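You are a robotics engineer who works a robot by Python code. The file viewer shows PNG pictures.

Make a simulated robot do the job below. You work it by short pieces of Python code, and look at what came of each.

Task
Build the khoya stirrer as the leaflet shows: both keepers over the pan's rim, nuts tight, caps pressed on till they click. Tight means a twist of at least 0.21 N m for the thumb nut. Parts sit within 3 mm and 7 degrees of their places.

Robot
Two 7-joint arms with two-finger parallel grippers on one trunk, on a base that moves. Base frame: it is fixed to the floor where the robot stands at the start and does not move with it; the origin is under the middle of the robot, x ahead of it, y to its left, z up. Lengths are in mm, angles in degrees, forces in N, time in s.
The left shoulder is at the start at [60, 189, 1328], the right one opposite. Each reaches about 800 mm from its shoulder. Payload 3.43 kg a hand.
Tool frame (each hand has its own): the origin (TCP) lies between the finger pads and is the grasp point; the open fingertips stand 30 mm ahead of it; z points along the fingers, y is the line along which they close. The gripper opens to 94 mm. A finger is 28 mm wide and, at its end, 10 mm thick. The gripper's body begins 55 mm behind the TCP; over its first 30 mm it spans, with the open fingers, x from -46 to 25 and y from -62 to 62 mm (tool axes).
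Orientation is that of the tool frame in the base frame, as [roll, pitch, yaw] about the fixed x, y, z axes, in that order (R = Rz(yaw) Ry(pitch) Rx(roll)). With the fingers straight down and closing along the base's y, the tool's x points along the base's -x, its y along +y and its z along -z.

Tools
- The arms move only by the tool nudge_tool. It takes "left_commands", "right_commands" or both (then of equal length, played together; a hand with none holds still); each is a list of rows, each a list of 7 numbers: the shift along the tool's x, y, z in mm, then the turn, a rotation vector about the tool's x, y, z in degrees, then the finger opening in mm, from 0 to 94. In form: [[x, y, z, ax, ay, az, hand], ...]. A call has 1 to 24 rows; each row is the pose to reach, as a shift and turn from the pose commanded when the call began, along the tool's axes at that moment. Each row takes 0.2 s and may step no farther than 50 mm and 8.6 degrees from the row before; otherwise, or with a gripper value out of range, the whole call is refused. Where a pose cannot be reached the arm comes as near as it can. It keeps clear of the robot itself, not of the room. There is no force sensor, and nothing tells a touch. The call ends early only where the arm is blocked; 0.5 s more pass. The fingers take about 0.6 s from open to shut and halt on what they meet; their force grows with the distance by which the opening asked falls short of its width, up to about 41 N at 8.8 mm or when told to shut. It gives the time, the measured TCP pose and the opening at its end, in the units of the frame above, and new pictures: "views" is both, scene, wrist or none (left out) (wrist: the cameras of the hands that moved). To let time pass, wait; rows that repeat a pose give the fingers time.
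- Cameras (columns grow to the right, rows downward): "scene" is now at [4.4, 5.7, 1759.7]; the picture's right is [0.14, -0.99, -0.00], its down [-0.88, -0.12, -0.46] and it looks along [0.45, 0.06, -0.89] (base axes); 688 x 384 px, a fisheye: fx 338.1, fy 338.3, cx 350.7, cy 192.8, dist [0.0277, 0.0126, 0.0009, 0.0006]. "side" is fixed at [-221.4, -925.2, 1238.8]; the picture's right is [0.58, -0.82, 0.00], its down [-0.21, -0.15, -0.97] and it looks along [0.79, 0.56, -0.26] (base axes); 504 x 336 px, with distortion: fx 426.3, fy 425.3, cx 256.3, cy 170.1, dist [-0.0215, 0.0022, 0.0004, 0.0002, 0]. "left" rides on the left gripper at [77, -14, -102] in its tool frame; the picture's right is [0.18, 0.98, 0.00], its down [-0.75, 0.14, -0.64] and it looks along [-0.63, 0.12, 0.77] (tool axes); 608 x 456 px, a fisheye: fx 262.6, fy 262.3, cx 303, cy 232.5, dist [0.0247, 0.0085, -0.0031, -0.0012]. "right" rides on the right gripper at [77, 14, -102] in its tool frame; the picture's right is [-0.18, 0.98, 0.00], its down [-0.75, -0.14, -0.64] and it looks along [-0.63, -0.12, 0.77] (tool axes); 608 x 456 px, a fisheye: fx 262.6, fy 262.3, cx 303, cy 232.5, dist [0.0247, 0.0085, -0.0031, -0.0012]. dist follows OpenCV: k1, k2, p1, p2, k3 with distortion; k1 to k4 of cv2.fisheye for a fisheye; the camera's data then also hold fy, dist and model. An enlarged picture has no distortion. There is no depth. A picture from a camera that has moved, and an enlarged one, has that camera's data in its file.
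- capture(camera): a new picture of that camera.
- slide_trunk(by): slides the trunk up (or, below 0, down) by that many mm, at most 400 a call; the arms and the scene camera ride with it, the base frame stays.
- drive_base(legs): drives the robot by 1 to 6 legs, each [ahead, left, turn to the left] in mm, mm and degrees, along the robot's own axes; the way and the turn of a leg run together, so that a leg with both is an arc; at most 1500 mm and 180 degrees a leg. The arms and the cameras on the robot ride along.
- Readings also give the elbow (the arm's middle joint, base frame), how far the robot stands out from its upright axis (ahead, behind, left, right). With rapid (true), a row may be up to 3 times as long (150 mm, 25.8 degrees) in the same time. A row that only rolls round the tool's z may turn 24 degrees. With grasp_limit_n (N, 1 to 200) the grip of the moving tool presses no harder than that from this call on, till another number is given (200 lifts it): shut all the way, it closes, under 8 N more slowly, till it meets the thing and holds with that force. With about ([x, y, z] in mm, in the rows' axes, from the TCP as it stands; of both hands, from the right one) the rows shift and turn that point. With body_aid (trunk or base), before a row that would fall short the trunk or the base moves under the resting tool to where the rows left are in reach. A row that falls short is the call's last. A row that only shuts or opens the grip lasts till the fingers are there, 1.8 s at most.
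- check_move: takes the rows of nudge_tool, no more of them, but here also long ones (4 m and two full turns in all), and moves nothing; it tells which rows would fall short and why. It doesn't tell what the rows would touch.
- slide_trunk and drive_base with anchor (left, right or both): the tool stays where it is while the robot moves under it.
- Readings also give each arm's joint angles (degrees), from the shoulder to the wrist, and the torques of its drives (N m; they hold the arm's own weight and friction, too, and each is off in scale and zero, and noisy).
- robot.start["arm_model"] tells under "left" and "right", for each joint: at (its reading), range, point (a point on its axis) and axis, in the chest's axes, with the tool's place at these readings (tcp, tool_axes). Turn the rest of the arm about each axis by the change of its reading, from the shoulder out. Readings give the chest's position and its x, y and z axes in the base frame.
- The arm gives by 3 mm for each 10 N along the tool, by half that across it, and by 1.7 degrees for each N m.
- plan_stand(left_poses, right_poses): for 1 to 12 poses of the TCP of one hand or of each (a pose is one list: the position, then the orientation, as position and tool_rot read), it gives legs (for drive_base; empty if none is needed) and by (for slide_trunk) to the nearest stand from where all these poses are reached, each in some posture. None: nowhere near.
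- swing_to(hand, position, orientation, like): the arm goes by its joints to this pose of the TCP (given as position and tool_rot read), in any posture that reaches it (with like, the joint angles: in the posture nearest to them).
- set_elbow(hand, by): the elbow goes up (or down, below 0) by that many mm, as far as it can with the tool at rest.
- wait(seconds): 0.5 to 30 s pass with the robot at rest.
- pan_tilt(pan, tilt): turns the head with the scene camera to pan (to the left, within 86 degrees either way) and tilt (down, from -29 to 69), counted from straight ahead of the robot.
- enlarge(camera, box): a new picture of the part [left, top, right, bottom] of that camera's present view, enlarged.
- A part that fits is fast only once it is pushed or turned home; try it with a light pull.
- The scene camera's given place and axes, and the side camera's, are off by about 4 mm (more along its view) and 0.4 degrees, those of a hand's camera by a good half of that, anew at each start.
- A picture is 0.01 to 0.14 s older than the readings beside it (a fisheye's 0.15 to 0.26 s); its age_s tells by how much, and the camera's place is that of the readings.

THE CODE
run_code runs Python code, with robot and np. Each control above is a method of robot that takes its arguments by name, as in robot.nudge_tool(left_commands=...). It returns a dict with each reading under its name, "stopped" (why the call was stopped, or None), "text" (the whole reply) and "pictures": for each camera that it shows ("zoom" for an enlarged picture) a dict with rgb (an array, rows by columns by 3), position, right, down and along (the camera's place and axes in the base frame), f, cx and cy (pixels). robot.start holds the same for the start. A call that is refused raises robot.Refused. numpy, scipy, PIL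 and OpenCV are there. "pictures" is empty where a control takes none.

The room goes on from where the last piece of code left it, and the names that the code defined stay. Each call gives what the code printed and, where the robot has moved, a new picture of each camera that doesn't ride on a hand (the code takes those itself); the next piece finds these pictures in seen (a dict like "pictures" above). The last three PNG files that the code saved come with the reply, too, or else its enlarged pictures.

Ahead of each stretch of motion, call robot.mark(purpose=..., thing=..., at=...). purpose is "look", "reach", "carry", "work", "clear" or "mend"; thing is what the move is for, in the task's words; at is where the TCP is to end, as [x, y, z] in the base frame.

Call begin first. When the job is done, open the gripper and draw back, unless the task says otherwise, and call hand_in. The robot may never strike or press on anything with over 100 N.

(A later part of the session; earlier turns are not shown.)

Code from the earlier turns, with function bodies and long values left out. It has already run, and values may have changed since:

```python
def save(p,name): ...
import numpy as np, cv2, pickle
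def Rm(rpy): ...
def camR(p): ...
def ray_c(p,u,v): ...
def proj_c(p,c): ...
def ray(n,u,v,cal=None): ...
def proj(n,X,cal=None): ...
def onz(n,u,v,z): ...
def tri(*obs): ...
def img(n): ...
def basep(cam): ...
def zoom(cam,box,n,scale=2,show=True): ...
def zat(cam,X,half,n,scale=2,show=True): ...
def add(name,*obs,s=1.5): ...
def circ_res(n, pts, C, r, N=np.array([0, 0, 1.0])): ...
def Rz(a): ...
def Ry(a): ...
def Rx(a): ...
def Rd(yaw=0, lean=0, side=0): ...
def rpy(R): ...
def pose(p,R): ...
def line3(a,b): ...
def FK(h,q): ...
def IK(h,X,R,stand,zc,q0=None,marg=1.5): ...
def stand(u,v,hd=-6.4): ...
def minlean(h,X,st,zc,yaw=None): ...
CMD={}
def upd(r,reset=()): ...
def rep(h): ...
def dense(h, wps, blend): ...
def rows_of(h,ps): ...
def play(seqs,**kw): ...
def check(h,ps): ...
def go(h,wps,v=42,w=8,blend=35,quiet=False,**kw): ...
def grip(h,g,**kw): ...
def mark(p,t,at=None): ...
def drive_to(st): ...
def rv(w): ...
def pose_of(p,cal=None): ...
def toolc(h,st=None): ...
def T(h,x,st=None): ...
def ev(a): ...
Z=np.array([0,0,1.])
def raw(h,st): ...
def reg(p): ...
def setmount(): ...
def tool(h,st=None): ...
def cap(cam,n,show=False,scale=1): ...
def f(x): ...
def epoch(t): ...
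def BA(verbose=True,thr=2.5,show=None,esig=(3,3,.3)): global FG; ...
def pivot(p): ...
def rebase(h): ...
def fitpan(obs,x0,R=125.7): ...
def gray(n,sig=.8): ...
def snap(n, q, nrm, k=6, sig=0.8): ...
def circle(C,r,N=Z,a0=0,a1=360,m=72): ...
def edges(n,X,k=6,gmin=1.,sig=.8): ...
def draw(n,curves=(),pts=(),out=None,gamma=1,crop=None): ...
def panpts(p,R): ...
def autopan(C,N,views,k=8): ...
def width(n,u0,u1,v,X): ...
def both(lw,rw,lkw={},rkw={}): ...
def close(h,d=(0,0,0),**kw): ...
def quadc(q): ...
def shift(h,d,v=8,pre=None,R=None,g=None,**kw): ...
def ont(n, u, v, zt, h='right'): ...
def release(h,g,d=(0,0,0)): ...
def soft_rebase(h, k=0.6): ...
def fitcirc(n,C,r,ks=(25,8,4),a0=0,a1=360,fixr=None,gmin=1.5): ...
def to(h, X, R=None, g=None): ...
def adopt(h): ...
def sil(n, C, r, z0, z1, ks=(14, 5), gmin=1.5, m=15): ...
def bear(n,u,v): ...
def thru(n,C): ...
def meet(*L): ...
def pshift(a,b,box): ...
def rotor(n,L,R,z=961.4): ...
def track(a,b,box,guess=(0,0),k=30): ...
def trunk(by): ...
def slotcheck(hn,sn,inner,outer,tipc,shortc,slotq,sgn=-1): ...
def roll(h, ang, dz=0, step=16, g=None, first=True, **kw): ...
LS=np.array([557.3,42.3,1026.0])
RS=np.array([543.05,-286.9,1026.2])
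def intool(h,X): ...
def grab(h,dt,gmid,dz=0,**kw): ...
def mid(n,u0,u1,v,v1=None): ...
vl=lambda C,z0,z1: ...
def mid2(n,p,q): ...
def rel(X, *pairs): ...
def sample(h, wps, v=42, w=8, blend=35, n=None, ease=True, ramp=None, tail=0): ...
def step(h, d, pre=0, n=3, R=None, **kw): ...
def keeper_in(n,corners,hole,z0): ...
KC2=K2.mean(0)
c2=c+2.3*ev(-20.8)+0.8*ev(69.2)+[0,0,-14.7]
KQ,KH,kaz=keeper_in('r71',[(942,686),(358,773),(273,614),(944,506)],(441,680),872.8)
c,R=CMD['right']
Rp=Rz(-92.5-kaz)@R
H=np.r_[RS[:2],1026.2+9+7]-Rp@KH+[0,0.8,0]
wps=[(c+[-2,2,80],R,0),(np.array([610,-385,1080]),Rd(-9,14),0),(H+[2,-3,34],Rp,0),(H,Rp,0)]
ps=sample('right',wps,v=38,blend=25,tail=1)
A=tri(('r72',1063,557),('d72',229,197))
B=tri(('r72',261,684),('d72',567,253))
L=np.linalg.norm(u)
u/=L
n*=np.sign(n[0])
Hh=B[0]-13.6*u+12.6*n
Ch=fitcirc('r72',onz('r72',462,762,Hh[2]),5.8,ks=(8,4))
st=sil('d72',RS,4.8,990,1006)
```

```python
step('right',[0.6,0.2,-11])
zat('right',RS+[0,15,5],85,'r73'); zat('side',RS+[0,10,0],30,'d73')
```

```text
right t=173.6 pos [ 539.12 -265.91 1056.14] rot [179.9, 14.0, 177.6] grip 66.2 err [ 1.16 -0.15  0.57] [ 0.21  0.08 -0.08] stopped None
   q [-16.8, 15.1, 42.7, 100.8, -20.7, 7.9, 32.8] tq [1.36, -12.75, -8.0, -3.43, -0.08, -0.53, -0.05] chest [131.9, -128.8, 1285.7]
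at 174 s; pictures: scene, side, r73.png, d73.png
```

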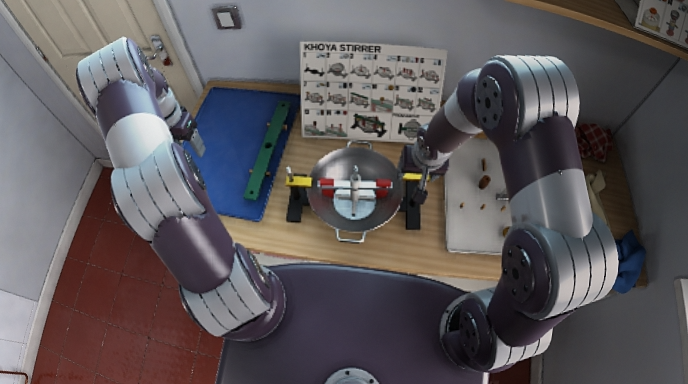

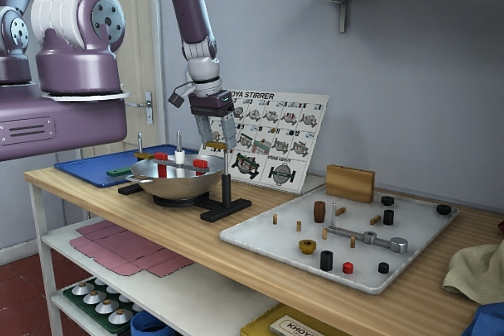

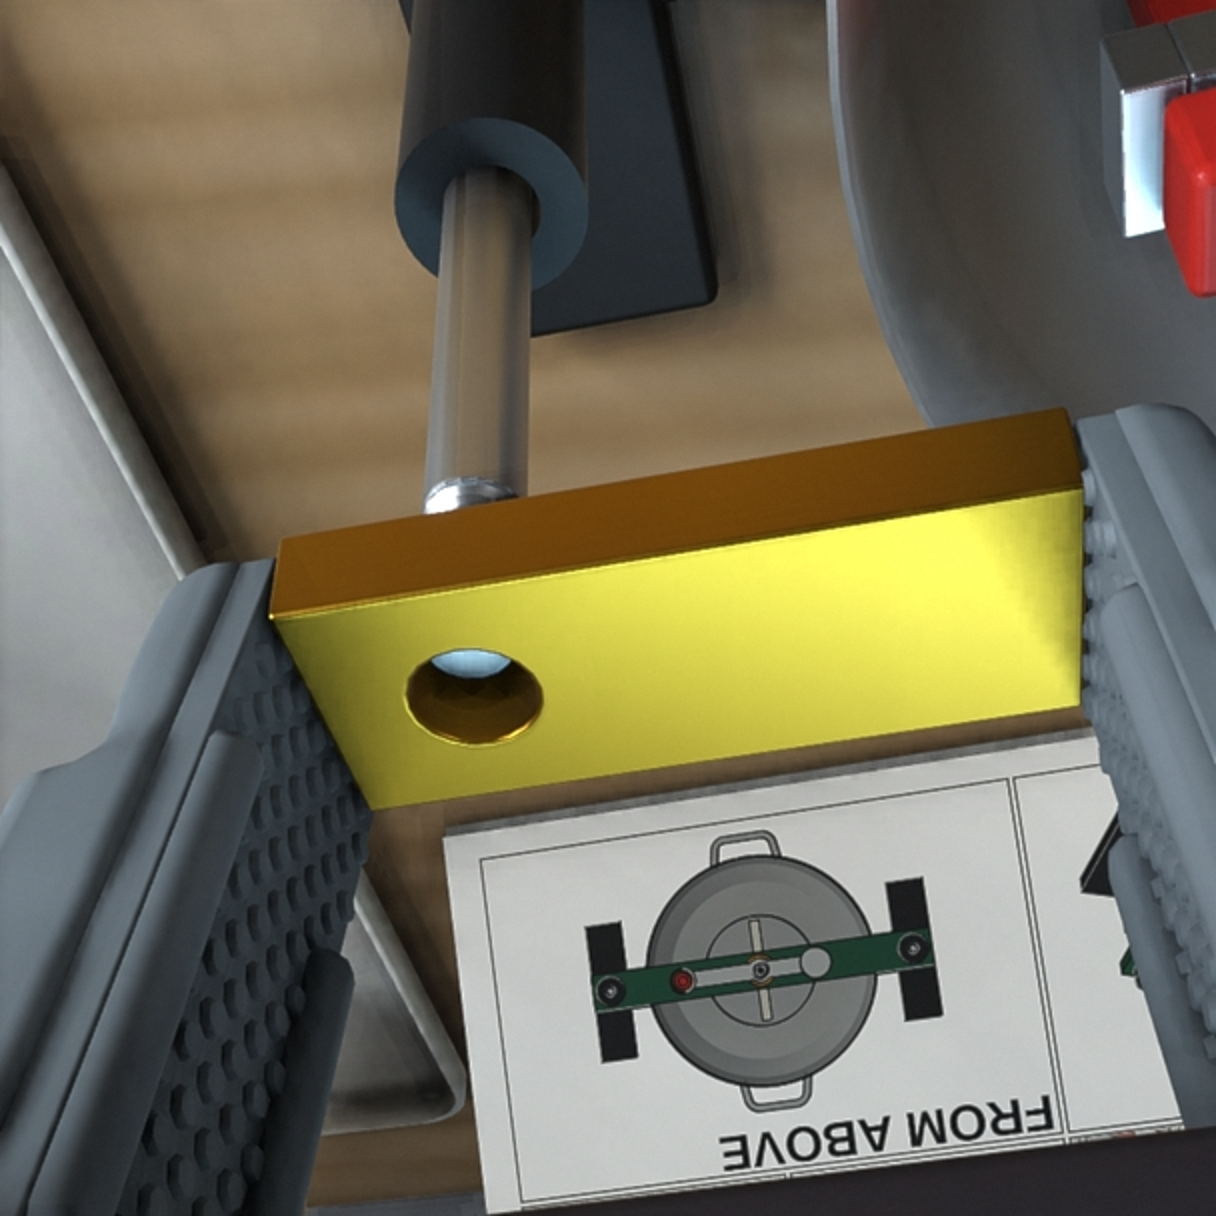

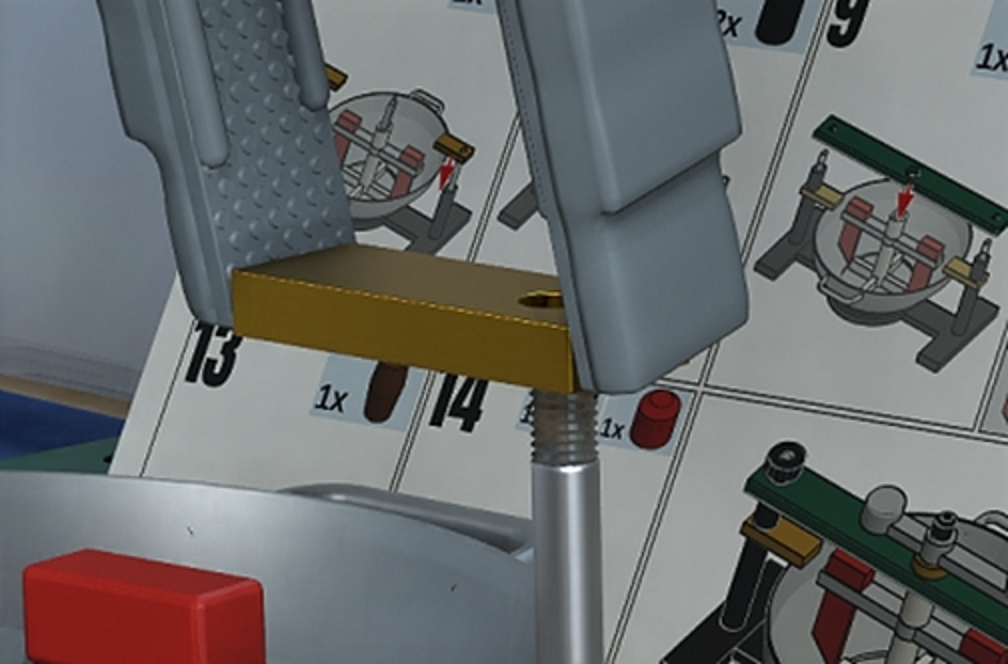

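```python
c,R=CMD['right']
ps=sample('right',[(c+[0.1,-0.2,-4],R,0),(c+[0.1,-0.2,-64],R,0)],v=13,blend=2,tail=1); print(len(ps))
play({'right':ps}); rep('right')
zat('right',T('right',[0,0,30]),100,'r74'); zat('side',RS+[0,25,-60],30,'d74')
```

```text
10
right t=175.6 pos [ 537.65 -264.7   991.94] rot [179.9, 14.0, 177.6] grip 66.2 err [-0.42  1.26  0.38] [ 0.25  0.07 -0.05] stopped None
   q [-16.6, 16.3, 61.7, 83.6, -32.1, 5.2, 44.1] tq [1.58, -12.44, -8.06, -3.05, 0.0, -0.46, -0.08] chest [131.9, -128.9, 1285.7]
at 176 s; pictures: scene, side, r74.png, d74.png
```

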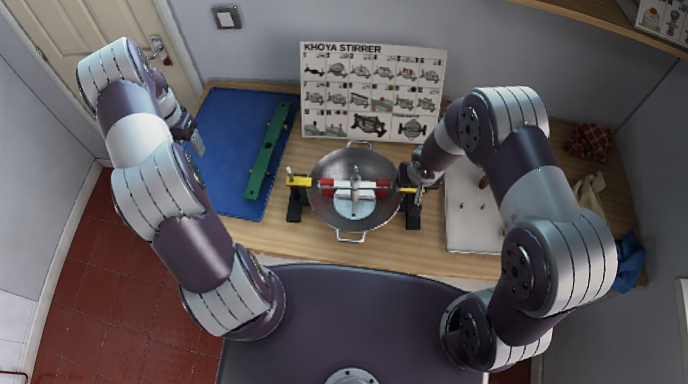

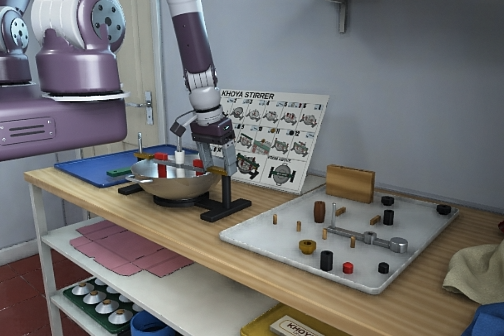

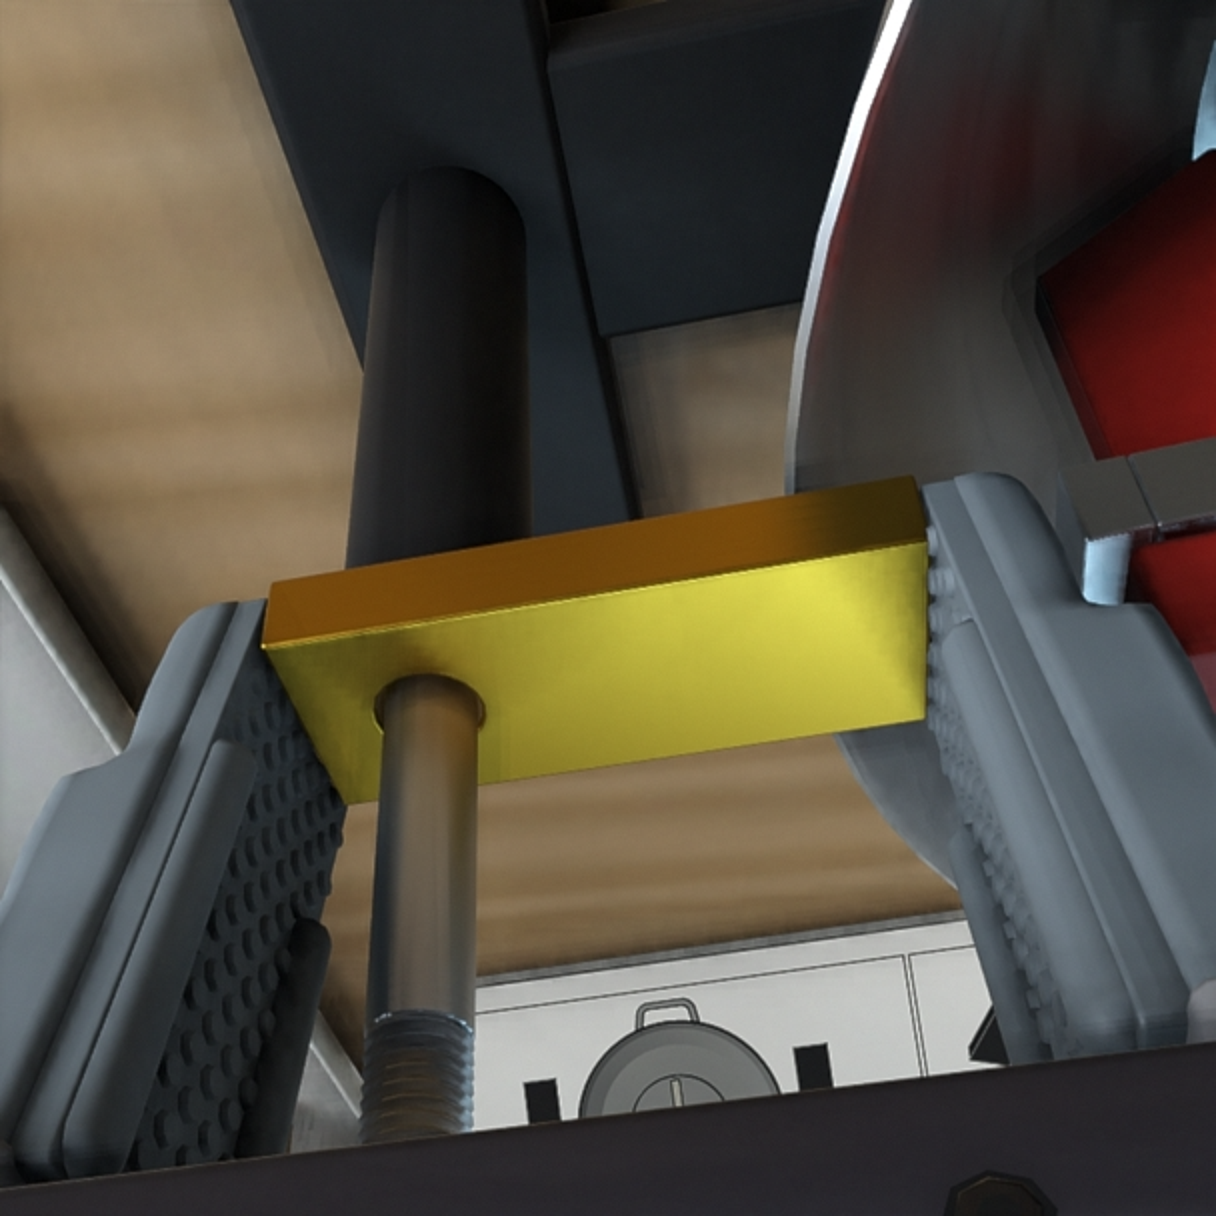

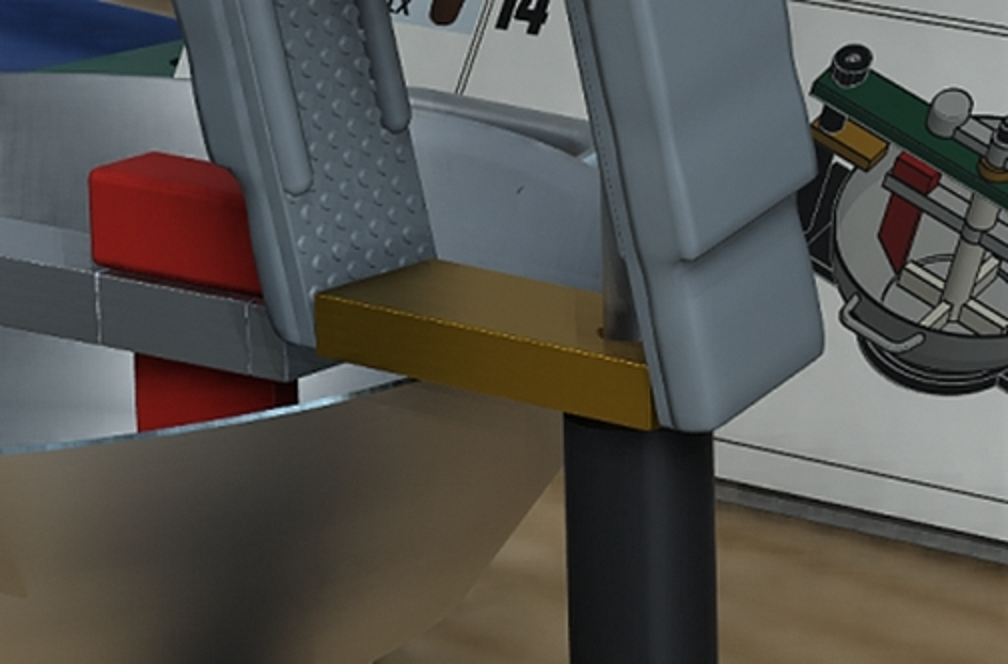

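```python
c,R=CMD['right']
mark('clear','keeper',c+[0,0,95])
release('right',72.5)
soft_rebase('right',.4); c,R=CMD['right']
Rk=Rd(-28,15); SP2=np.array([689.3,-639.6,893.6])
G=SP2+[0,0,-12.5]-30*Rk[:,2]
wps=[(c+[0,0,98],R,72),(np.array([600,-430,1060]),Rd(-13,14),55),(G+[-4,8,62],Rk,40),(G,Rk,38)]
ps=sample('right',wps,v=42,w=8,blend=30,tail=1); print(len(ps),check('right',ps)['text'])
for p in ps: print(np.round(p[0]+30*p[1][:,2]),end=' ')
mark('reach','short spacer',G)
play({'right':ps}); rep('right')
zat('scene',[550,-200,975],48,'s75'); zat('right',SP2,75,'r75'); zat('side',SP2,30,'d75')
C,r,ne,m=fitcirc('r75',SP2,10.87,ks=(25,10,3)); print(C,r,ne,m,intool('right',C))
```

```text
18 every row is in reach
[ 546. -266.  973.] [ 546. -266. 1000.] [ 546. -267. 1042.] [ 558. -300. 1055.] [ 573. -339. 1048.] [ 587. -378. 1041.] [ 601. -416. 1033.] [ 616. -454. 1021.] [ 630. -490. 1005.] [ 644. -526.  989.] [ 658. -562.  974.] [ 672. -599.  958.] [ 684. -629.  934.] [ 688. -636.  906.] [ 689. -639.  889.] [ 689. -639.  883.] [ 689. -640.  881.] [ 689. -640.  881.] right t=180.6 pos [ 682.66 -637.3   911.84] rot [179.9, 14.6, 151.7] grip 38.1 err [ 0.21 -1.34  1.76] [ 0.12  0.18 -0.12] stopped None
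   q [25.2, 88.4, 4.2, 35.9, 1.7, 36.6, -4.6] tq [1.16, -20.64, -9.27, -5.08, -0.05, -0.49, 0.0] chest [130.8, -130.0, 1287.9]
[ 691.99 -641.47  893.6 ] 11.108513745203496 65 0.13121363534135694 [-5.21  0.71 20.24]
at 181 s; pictures: scene, side, s75.png, r75.png, d75.png
```

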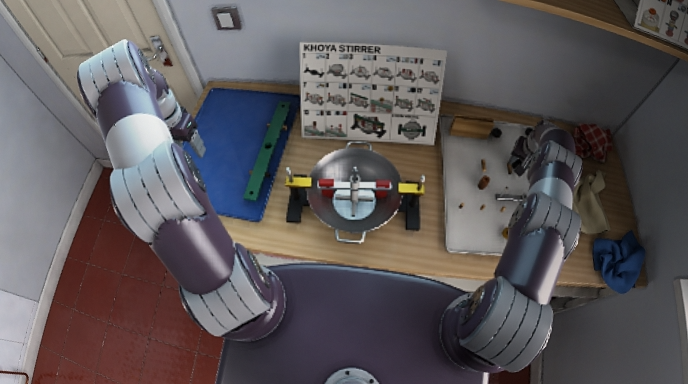

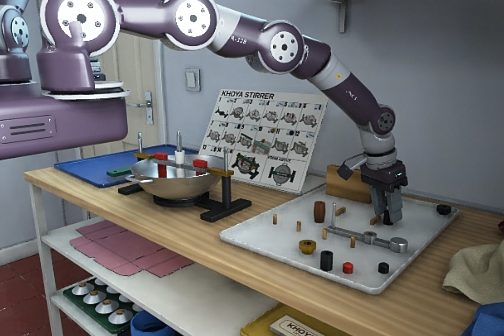

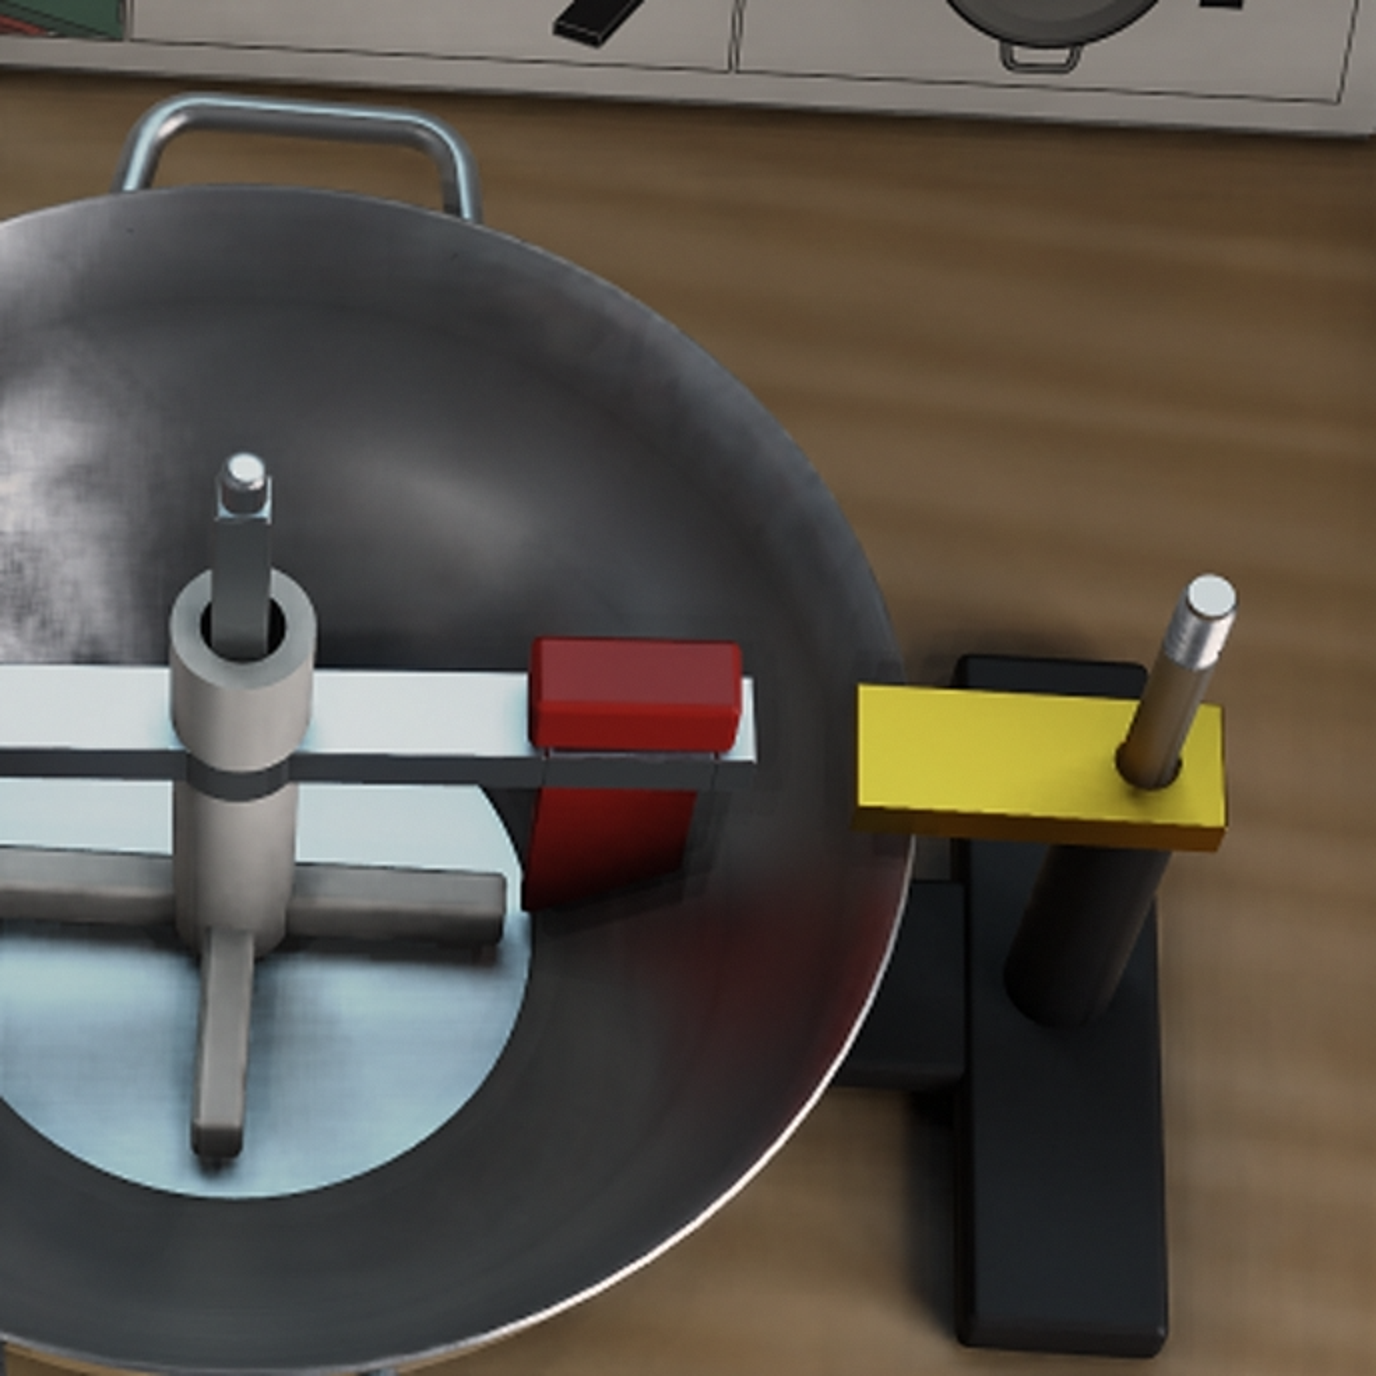

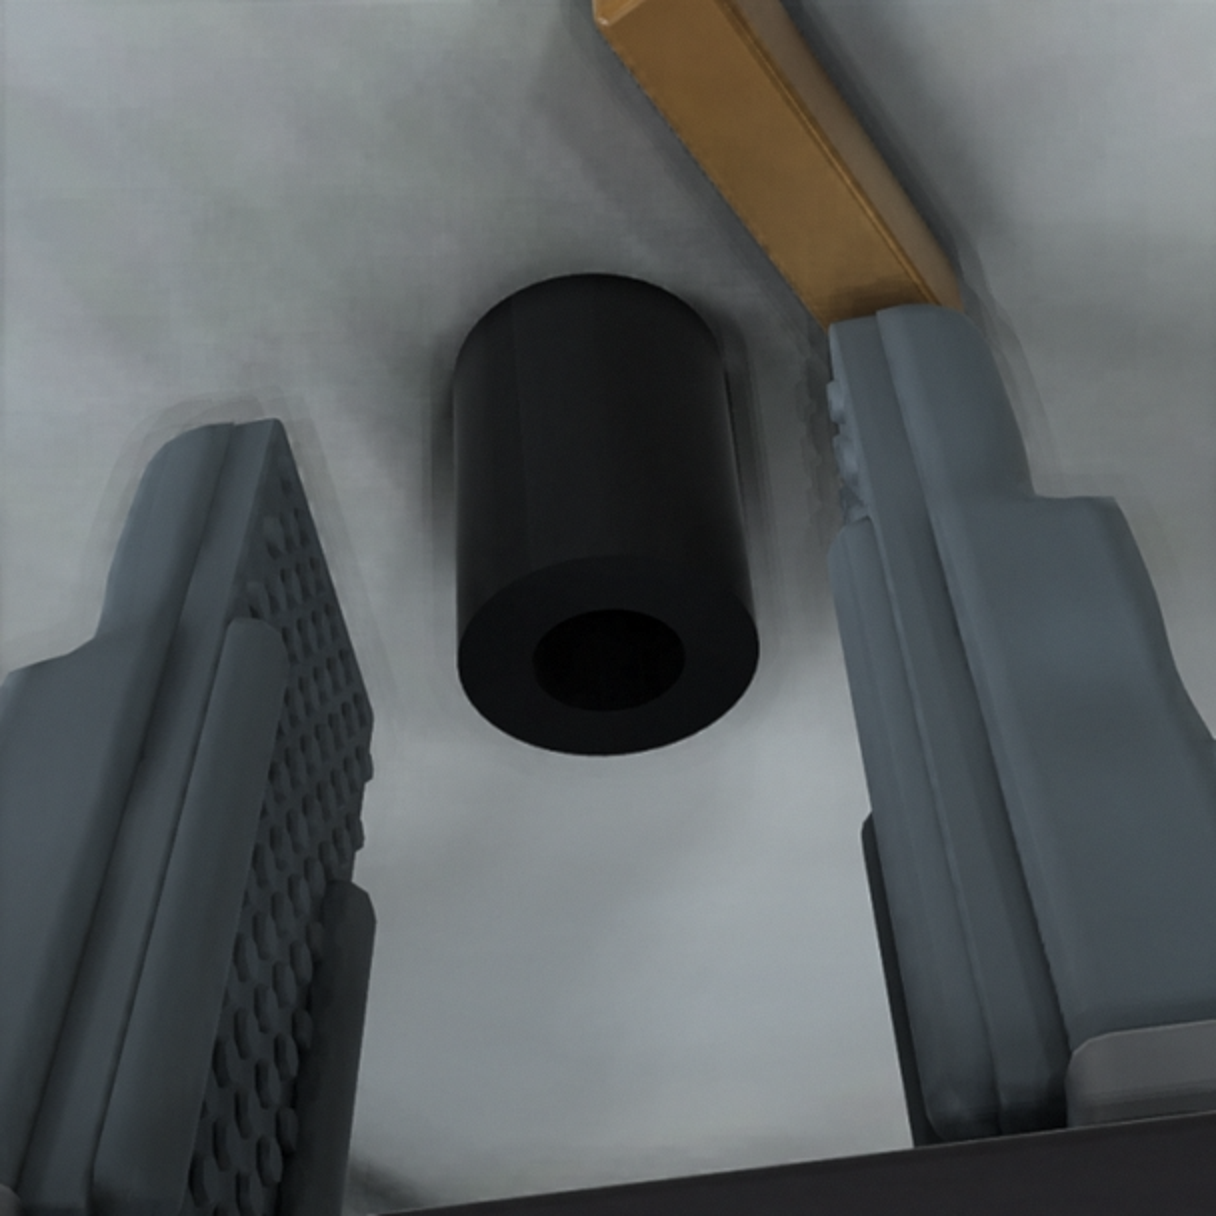

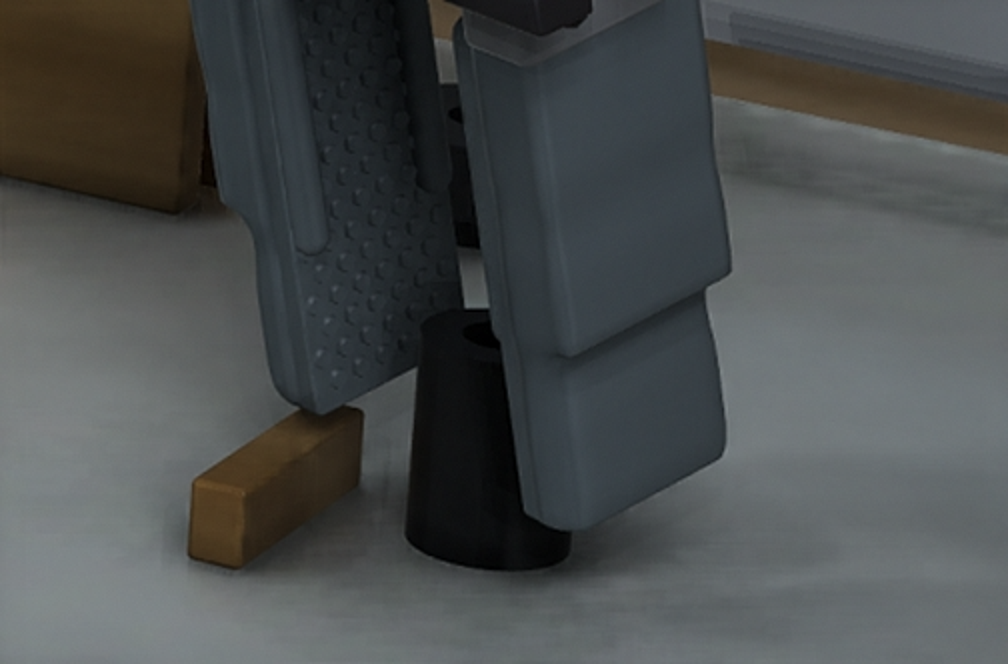

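```python
grab('right',(-0.8,1.0),29)
zat('right',SP2,75,'r76',show=False)
C,r,ne,m=fitcirc('r76',T('right',[-2.8,0,17.6]),10.87,ks=(14,6,3)); print(C,r,m,intool('right',C))
Cb,rb,ne,m=fitcirc('r76',C-[0,0,30],10.87,ks=(14,6,3),a0=90,a1=220); print(Cb,rb,m,intool('right',Cb))
soft_rebase('right',.6); c,R=CMD['right']
Bs=intool('right',np.r_[C[:2],C[2]-30]); print(Bs)
Rp=Rz(22)@R
H=np.r_[LS[:2],1026+6.5]-Rp@Bs+[-0.6,1.6,0]
wps=[(c+[-2,2,80],R,0),(np.array([610,-380,1090]),Rd(-18,15),0),(np.array([590,-120,1112]),Rp,0),(H+[1,-3,32],Rp,0),(H,Rp,0)]
ps=sample('right',wps,v=44,blend=28,tail=1); print(len(ps),check('right',ps+[(H-[0,0,z],Rp,0) for z in (40,66)])['text'])
for p in ps: print(np.round(p[0]+p[1]@Bs),end=' ')
```

```text
right t=181.7 pos [ 683.63 -635.86  910.39] rot [179.9, 14.7, 151.7] grip 20.9 err [ 0.04 -0.42  0.31] [ 0.16  0.11 -0.13] stopped None
   q [25.1, 88.5, 4.1, 35.8, 1.7, 36.7, -4.6] tq [0.92, -19.8, -9.62, -5.28, -0.06, -0.41, 0.01] chest [130.7, -130.0, 1287.9]
[ 689.45 -638.94  894.09] 10.794193150045066 0.31185222865650625 [-2.2  -0.   17.44]
[ 689.87 -639.02  864.09] 10.862522293953994 0.02250238296324706 [ 5.09  0.08 46.55]
[ 5.48 -0.05 46.44]
24 every row is in reach
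[ 689. -639.  875.] [ 689. -638.  902.] [ 685. -629.  942.] [ 675. -593.  961.] [ 665. -555.  976.] [ 654. -517.  991.] [ 643. -478. 1006.] [ 633. -441. 1021.] [ 622. -402. 1036.] [ 615. -362. 1045.] [ 612. -320. 1049.] [ 609. -278. 1053.] [ 605. -236. 1056.] [ 602. -193. 1060.] [ 599. -151. 1063.] [ 594. -109. 1065.] [ 584.  -68. 1065.] [ 574.  -27. 1065.] [ 564.   14. 1065.] [ 558.   40. 1057.] [ 557.   43. 1041.] [ 557.   44. 1034.] [ 557.   44. 1033.] [ 557.   44. 1032.]
at 182 s; pictures: scene, side, 628_zoom.png
```

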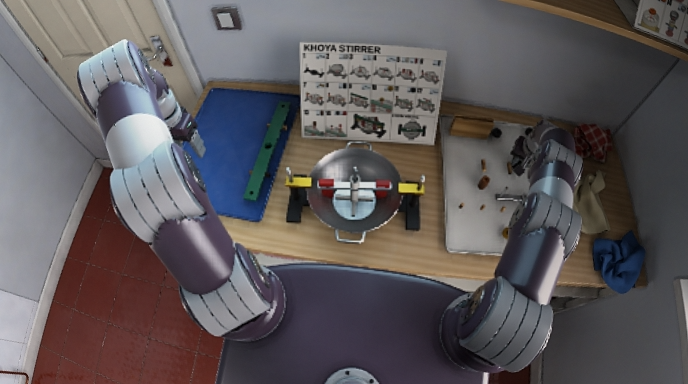

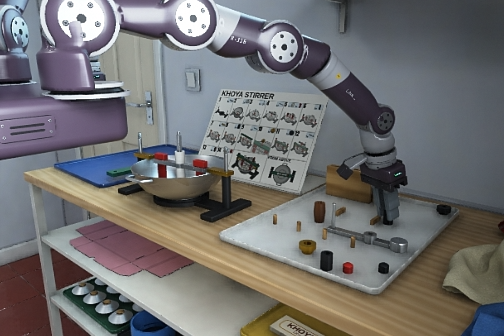

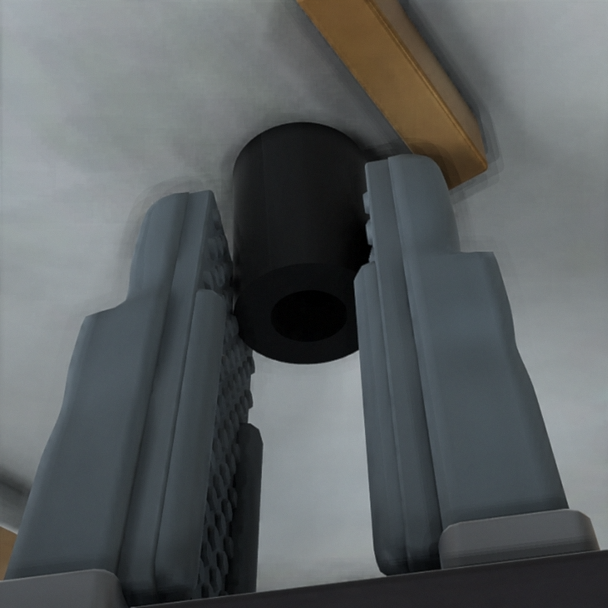

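```python
mark('carry','short spacer',H)
play({'right':ps}); rep('right')
zat('scene',LS+[0,0,-10],36,'s77'); zat('right',LS+[0,0,0],55,'r77'); zat('side',LS+[0,0,5],24,'d77')
c0=T('right',Bs); print(c0)
a=sil('r77',c0,10.87,c0[2]+1.5,c0[2]+9);b=sil('d77',c0,10.87,c0[2]+1.5,c0[2]+9); st=sil('d77',LS,4.8,990,1006)
rel(LS,(b,st))
```

```text
right t=187.4 pos [ 549.53   47.   1077.15] rot [179.8, 14.9, 173.9] grip 20.9 err [-0.56  2.39 -1.64] [ 0.04 -0.09  0.02] stopped None
   q [-55.1, 45.4, 21.0, 65.6, -18.7, 40.6, 68.2] tq [1.44, -18.15, -9.55, -4.43, -0.19, -0.26, -0.04] chest [131.4, -126.7, 1287.5]
[ 556.21   46.33 1030.87]
  sil r77 r 10.61 mad [0.01 0.01] 24
  sil d77 r 10.91 mad [0.03 0.03] 30
  sil d77 r 5.00 mad [0.03 0.03] 30
offsets [-1.74] -> shift [ 1.36 -1.09] res [-0.]
at 187 s; pictures: scene, side, s77.png, r77.png, d77.png
```

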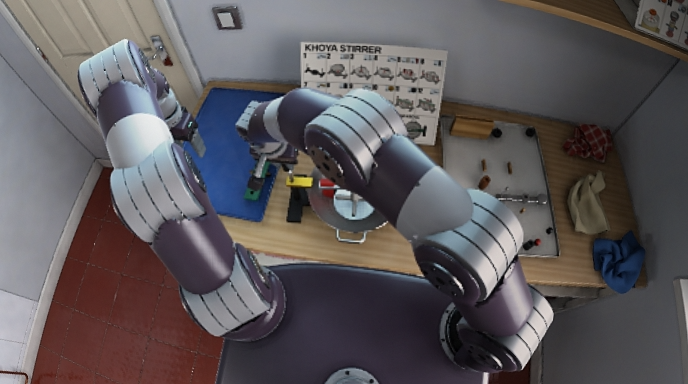

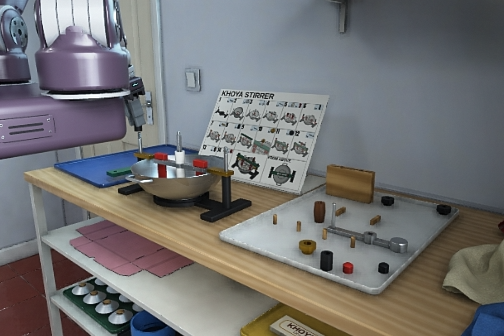

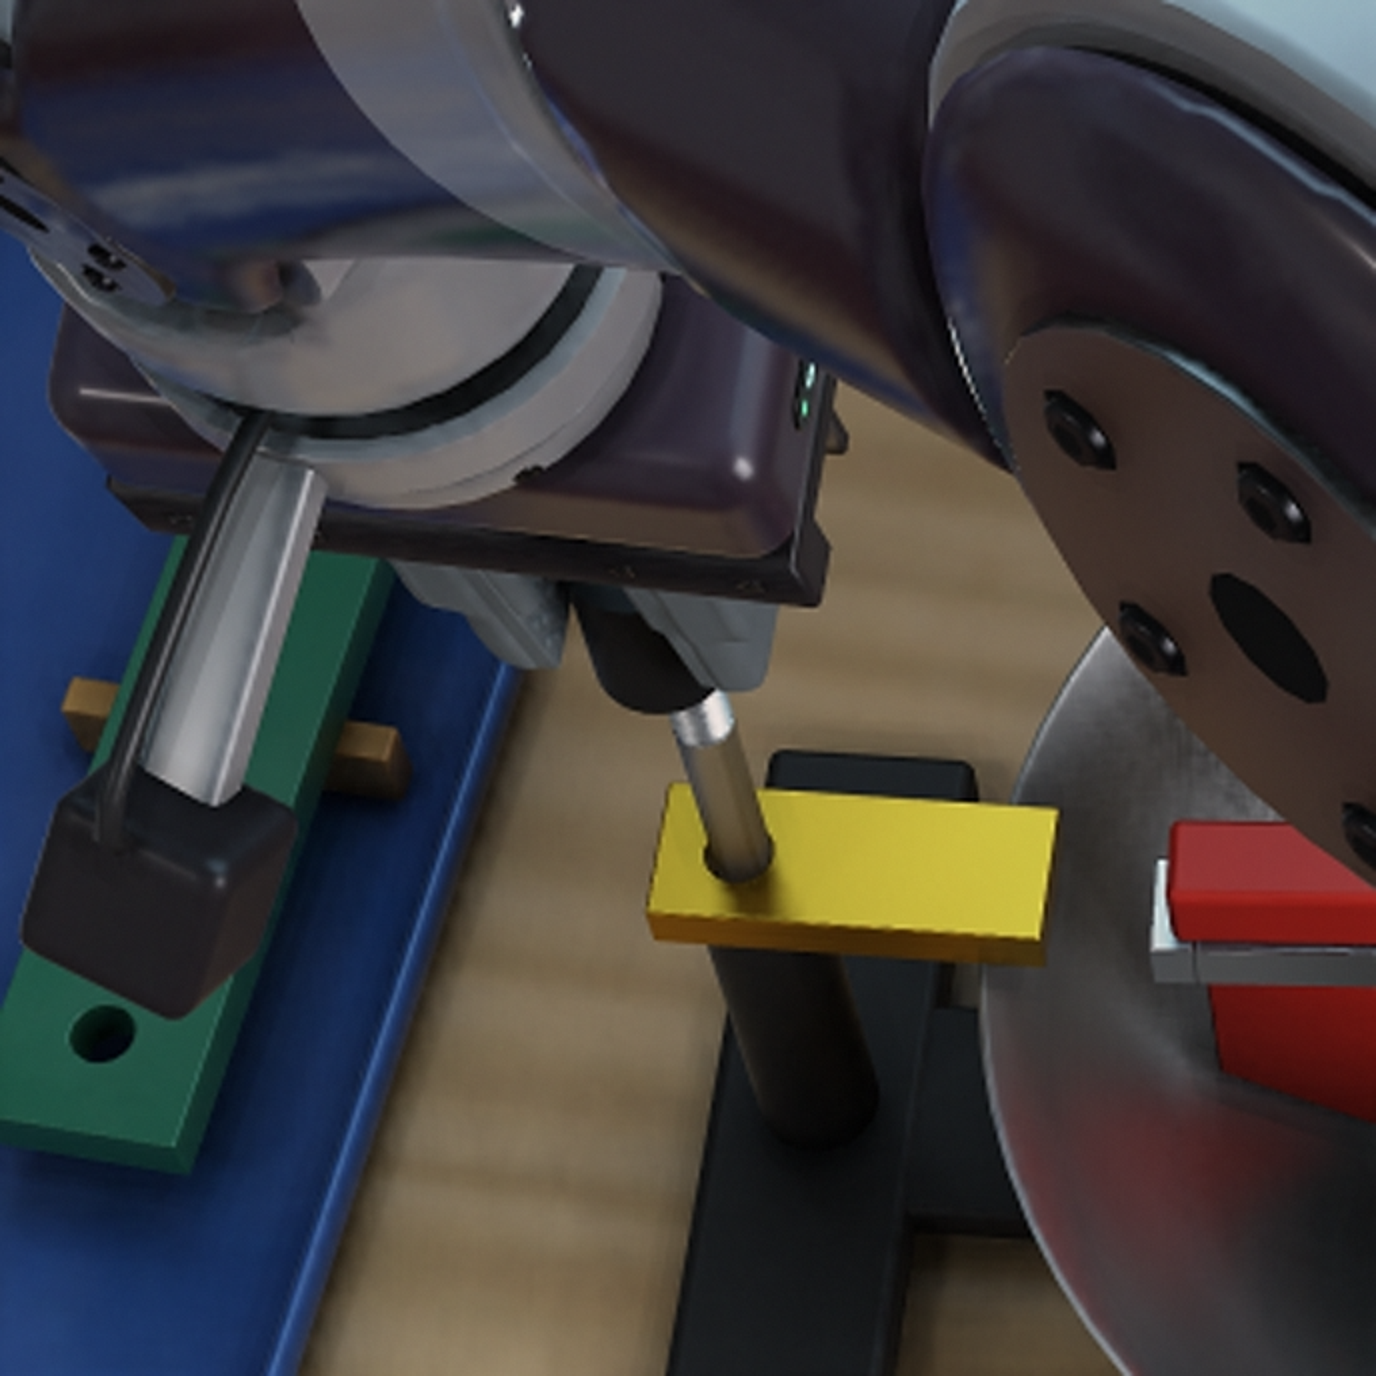

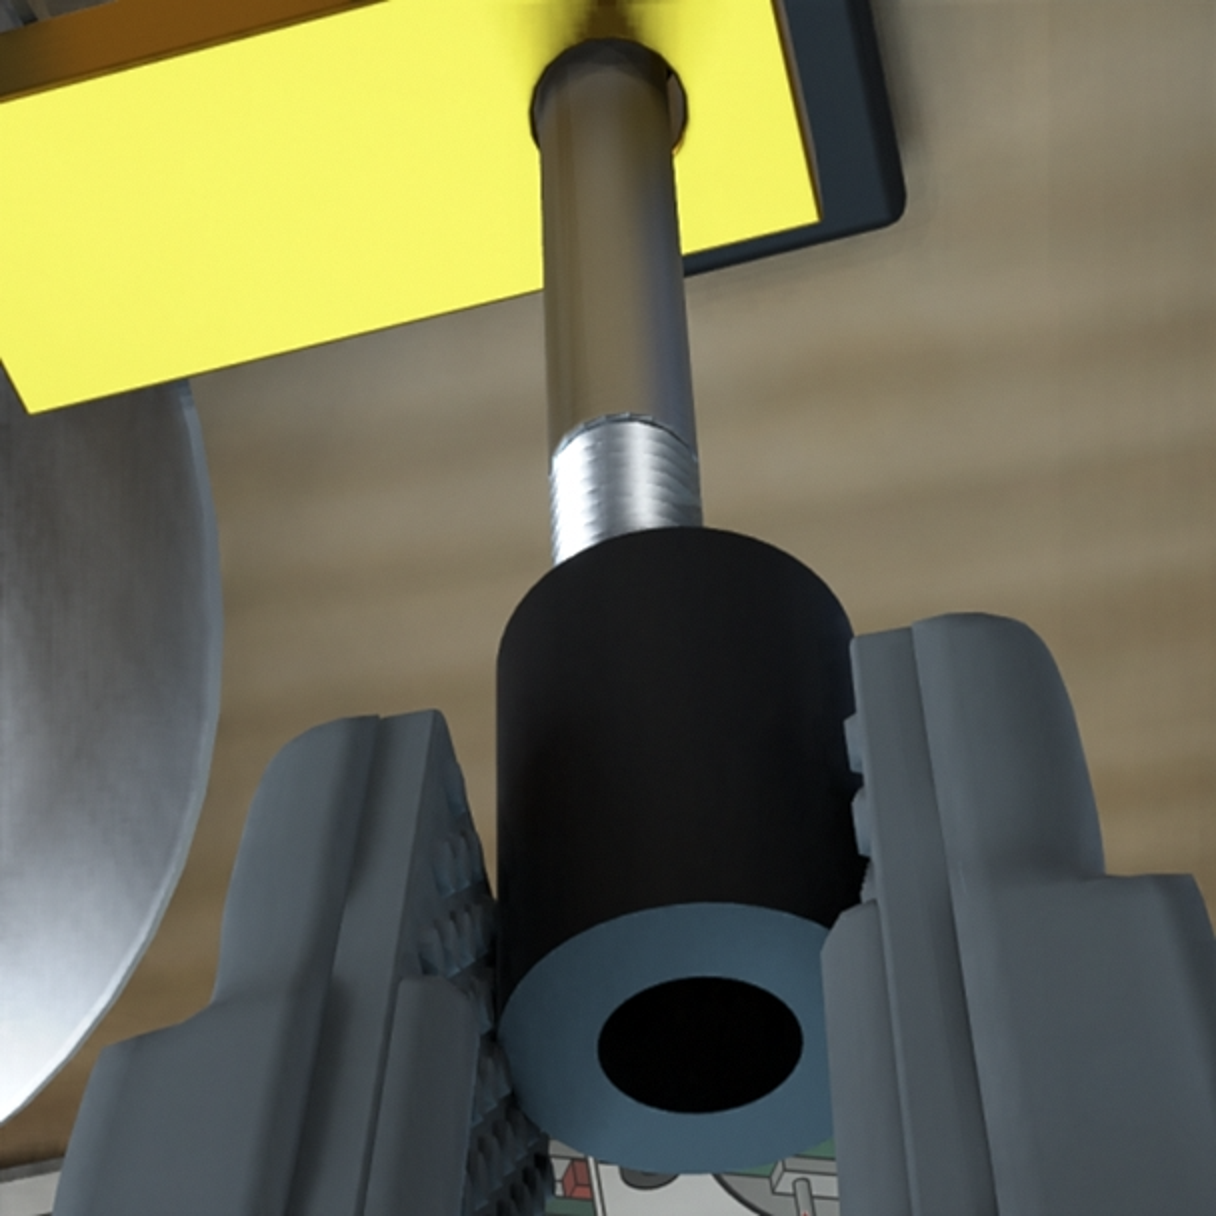

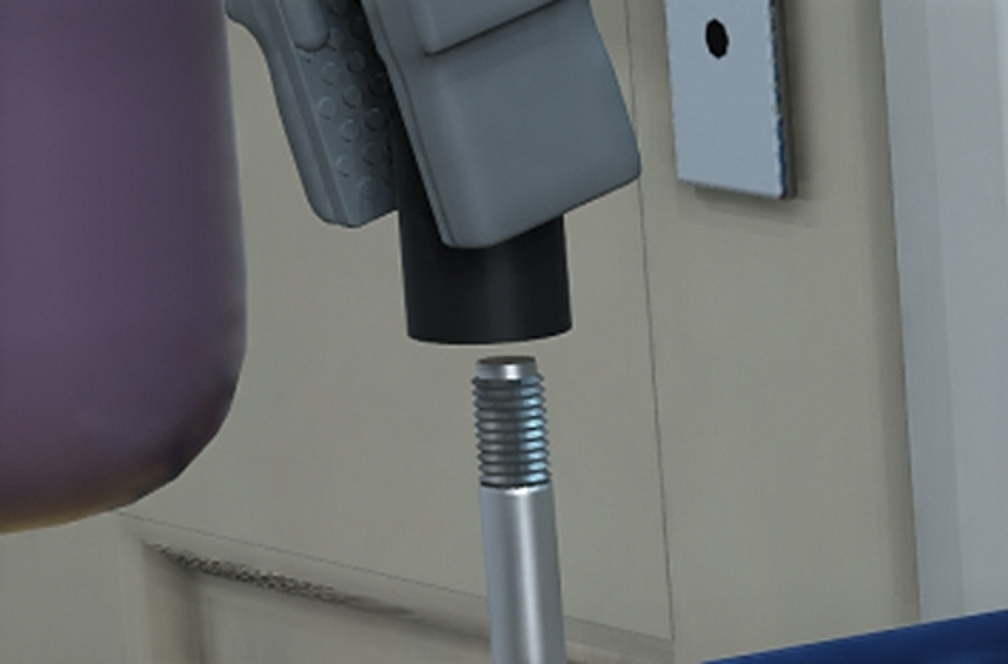

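```python
sth=mid2('r77',(551,510),(701,500))
d=rel(LS,(a,sth),(b,st))
d2=rel(LS,(bear('r77',700,1045),sth),(b,st))
Cb=fitcirc('r77',c0,10.87,ks=(14,6,3),a0=100,a1=240); d3=rel(LS,(thru('r77',Cb[0]),sth),(b,st)); print(Cb)
```

```text
offsets [-2.22 -1.74] -> shift [ 0.34 -2.36] res [-0.  0.]
offsets [-2.29 -1.74] -> shift [ 0.29 -2.42] res [ 0. -0.]
offsets [-2.45 -1.74] -> shift [ 0.18 -2.56] res [0. 0.]
(array([ 556.59,   46.46, 1030.87]), np.float64(10.84119907834837), 72, np.float64(0.24037842470626933))
at 187 s; pictures: none, as the robot has not moved
```

```python
step('right',[0.25,-2.6,-5.5])
zat('right',LS+[0,0,0],55,'r78'); zat('side',LS+[0,0,5],24,'d78')
c0=T('right',Bs)
Cb=fitcirc('r78',c0,10.87,ks=(14,6,3),a0=100,a1=240); b=sil('d78',c0,10.87,c0[2]+1.5,c0[2]+9); st=sil('d78',LS,4.8,990,1006)
sth=sil('r78',LS,4.8,972,985,ks=(25,8))
rel(LS,(thru('r78',Cb[0]),sth),(b,st))
```

```text
right t=188.4 pos [ 550.9    44.21 1072.55] rot [179.8, 14.9, 173.9] grip 20.9 err [ 0.56  2.2  -0.74] [ 0.11 -0.05  0.08] stopped None
   q [-54.8, 45.5, 21.5, 65.8, -19.0, 39.7, 68.4] tq [1.39, -17.27, -8.89, -4.8, -0.23, -0.17, -0.04] chest [131.4, -126.6, 1287.5]
  sil d78 r 10.92 mad [0.   0.03] 30
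  sil d78 r 5.00 mad [0.03 0.03] 30
  sil r78 r 4.15 mad [0.07 0.39] 17
offsets [-1.24  0.62] -> shift [-1.54 -0.92] res [ 0. -0.]
at 188 s; pictures: scene, side, r78.png, d78.png
```

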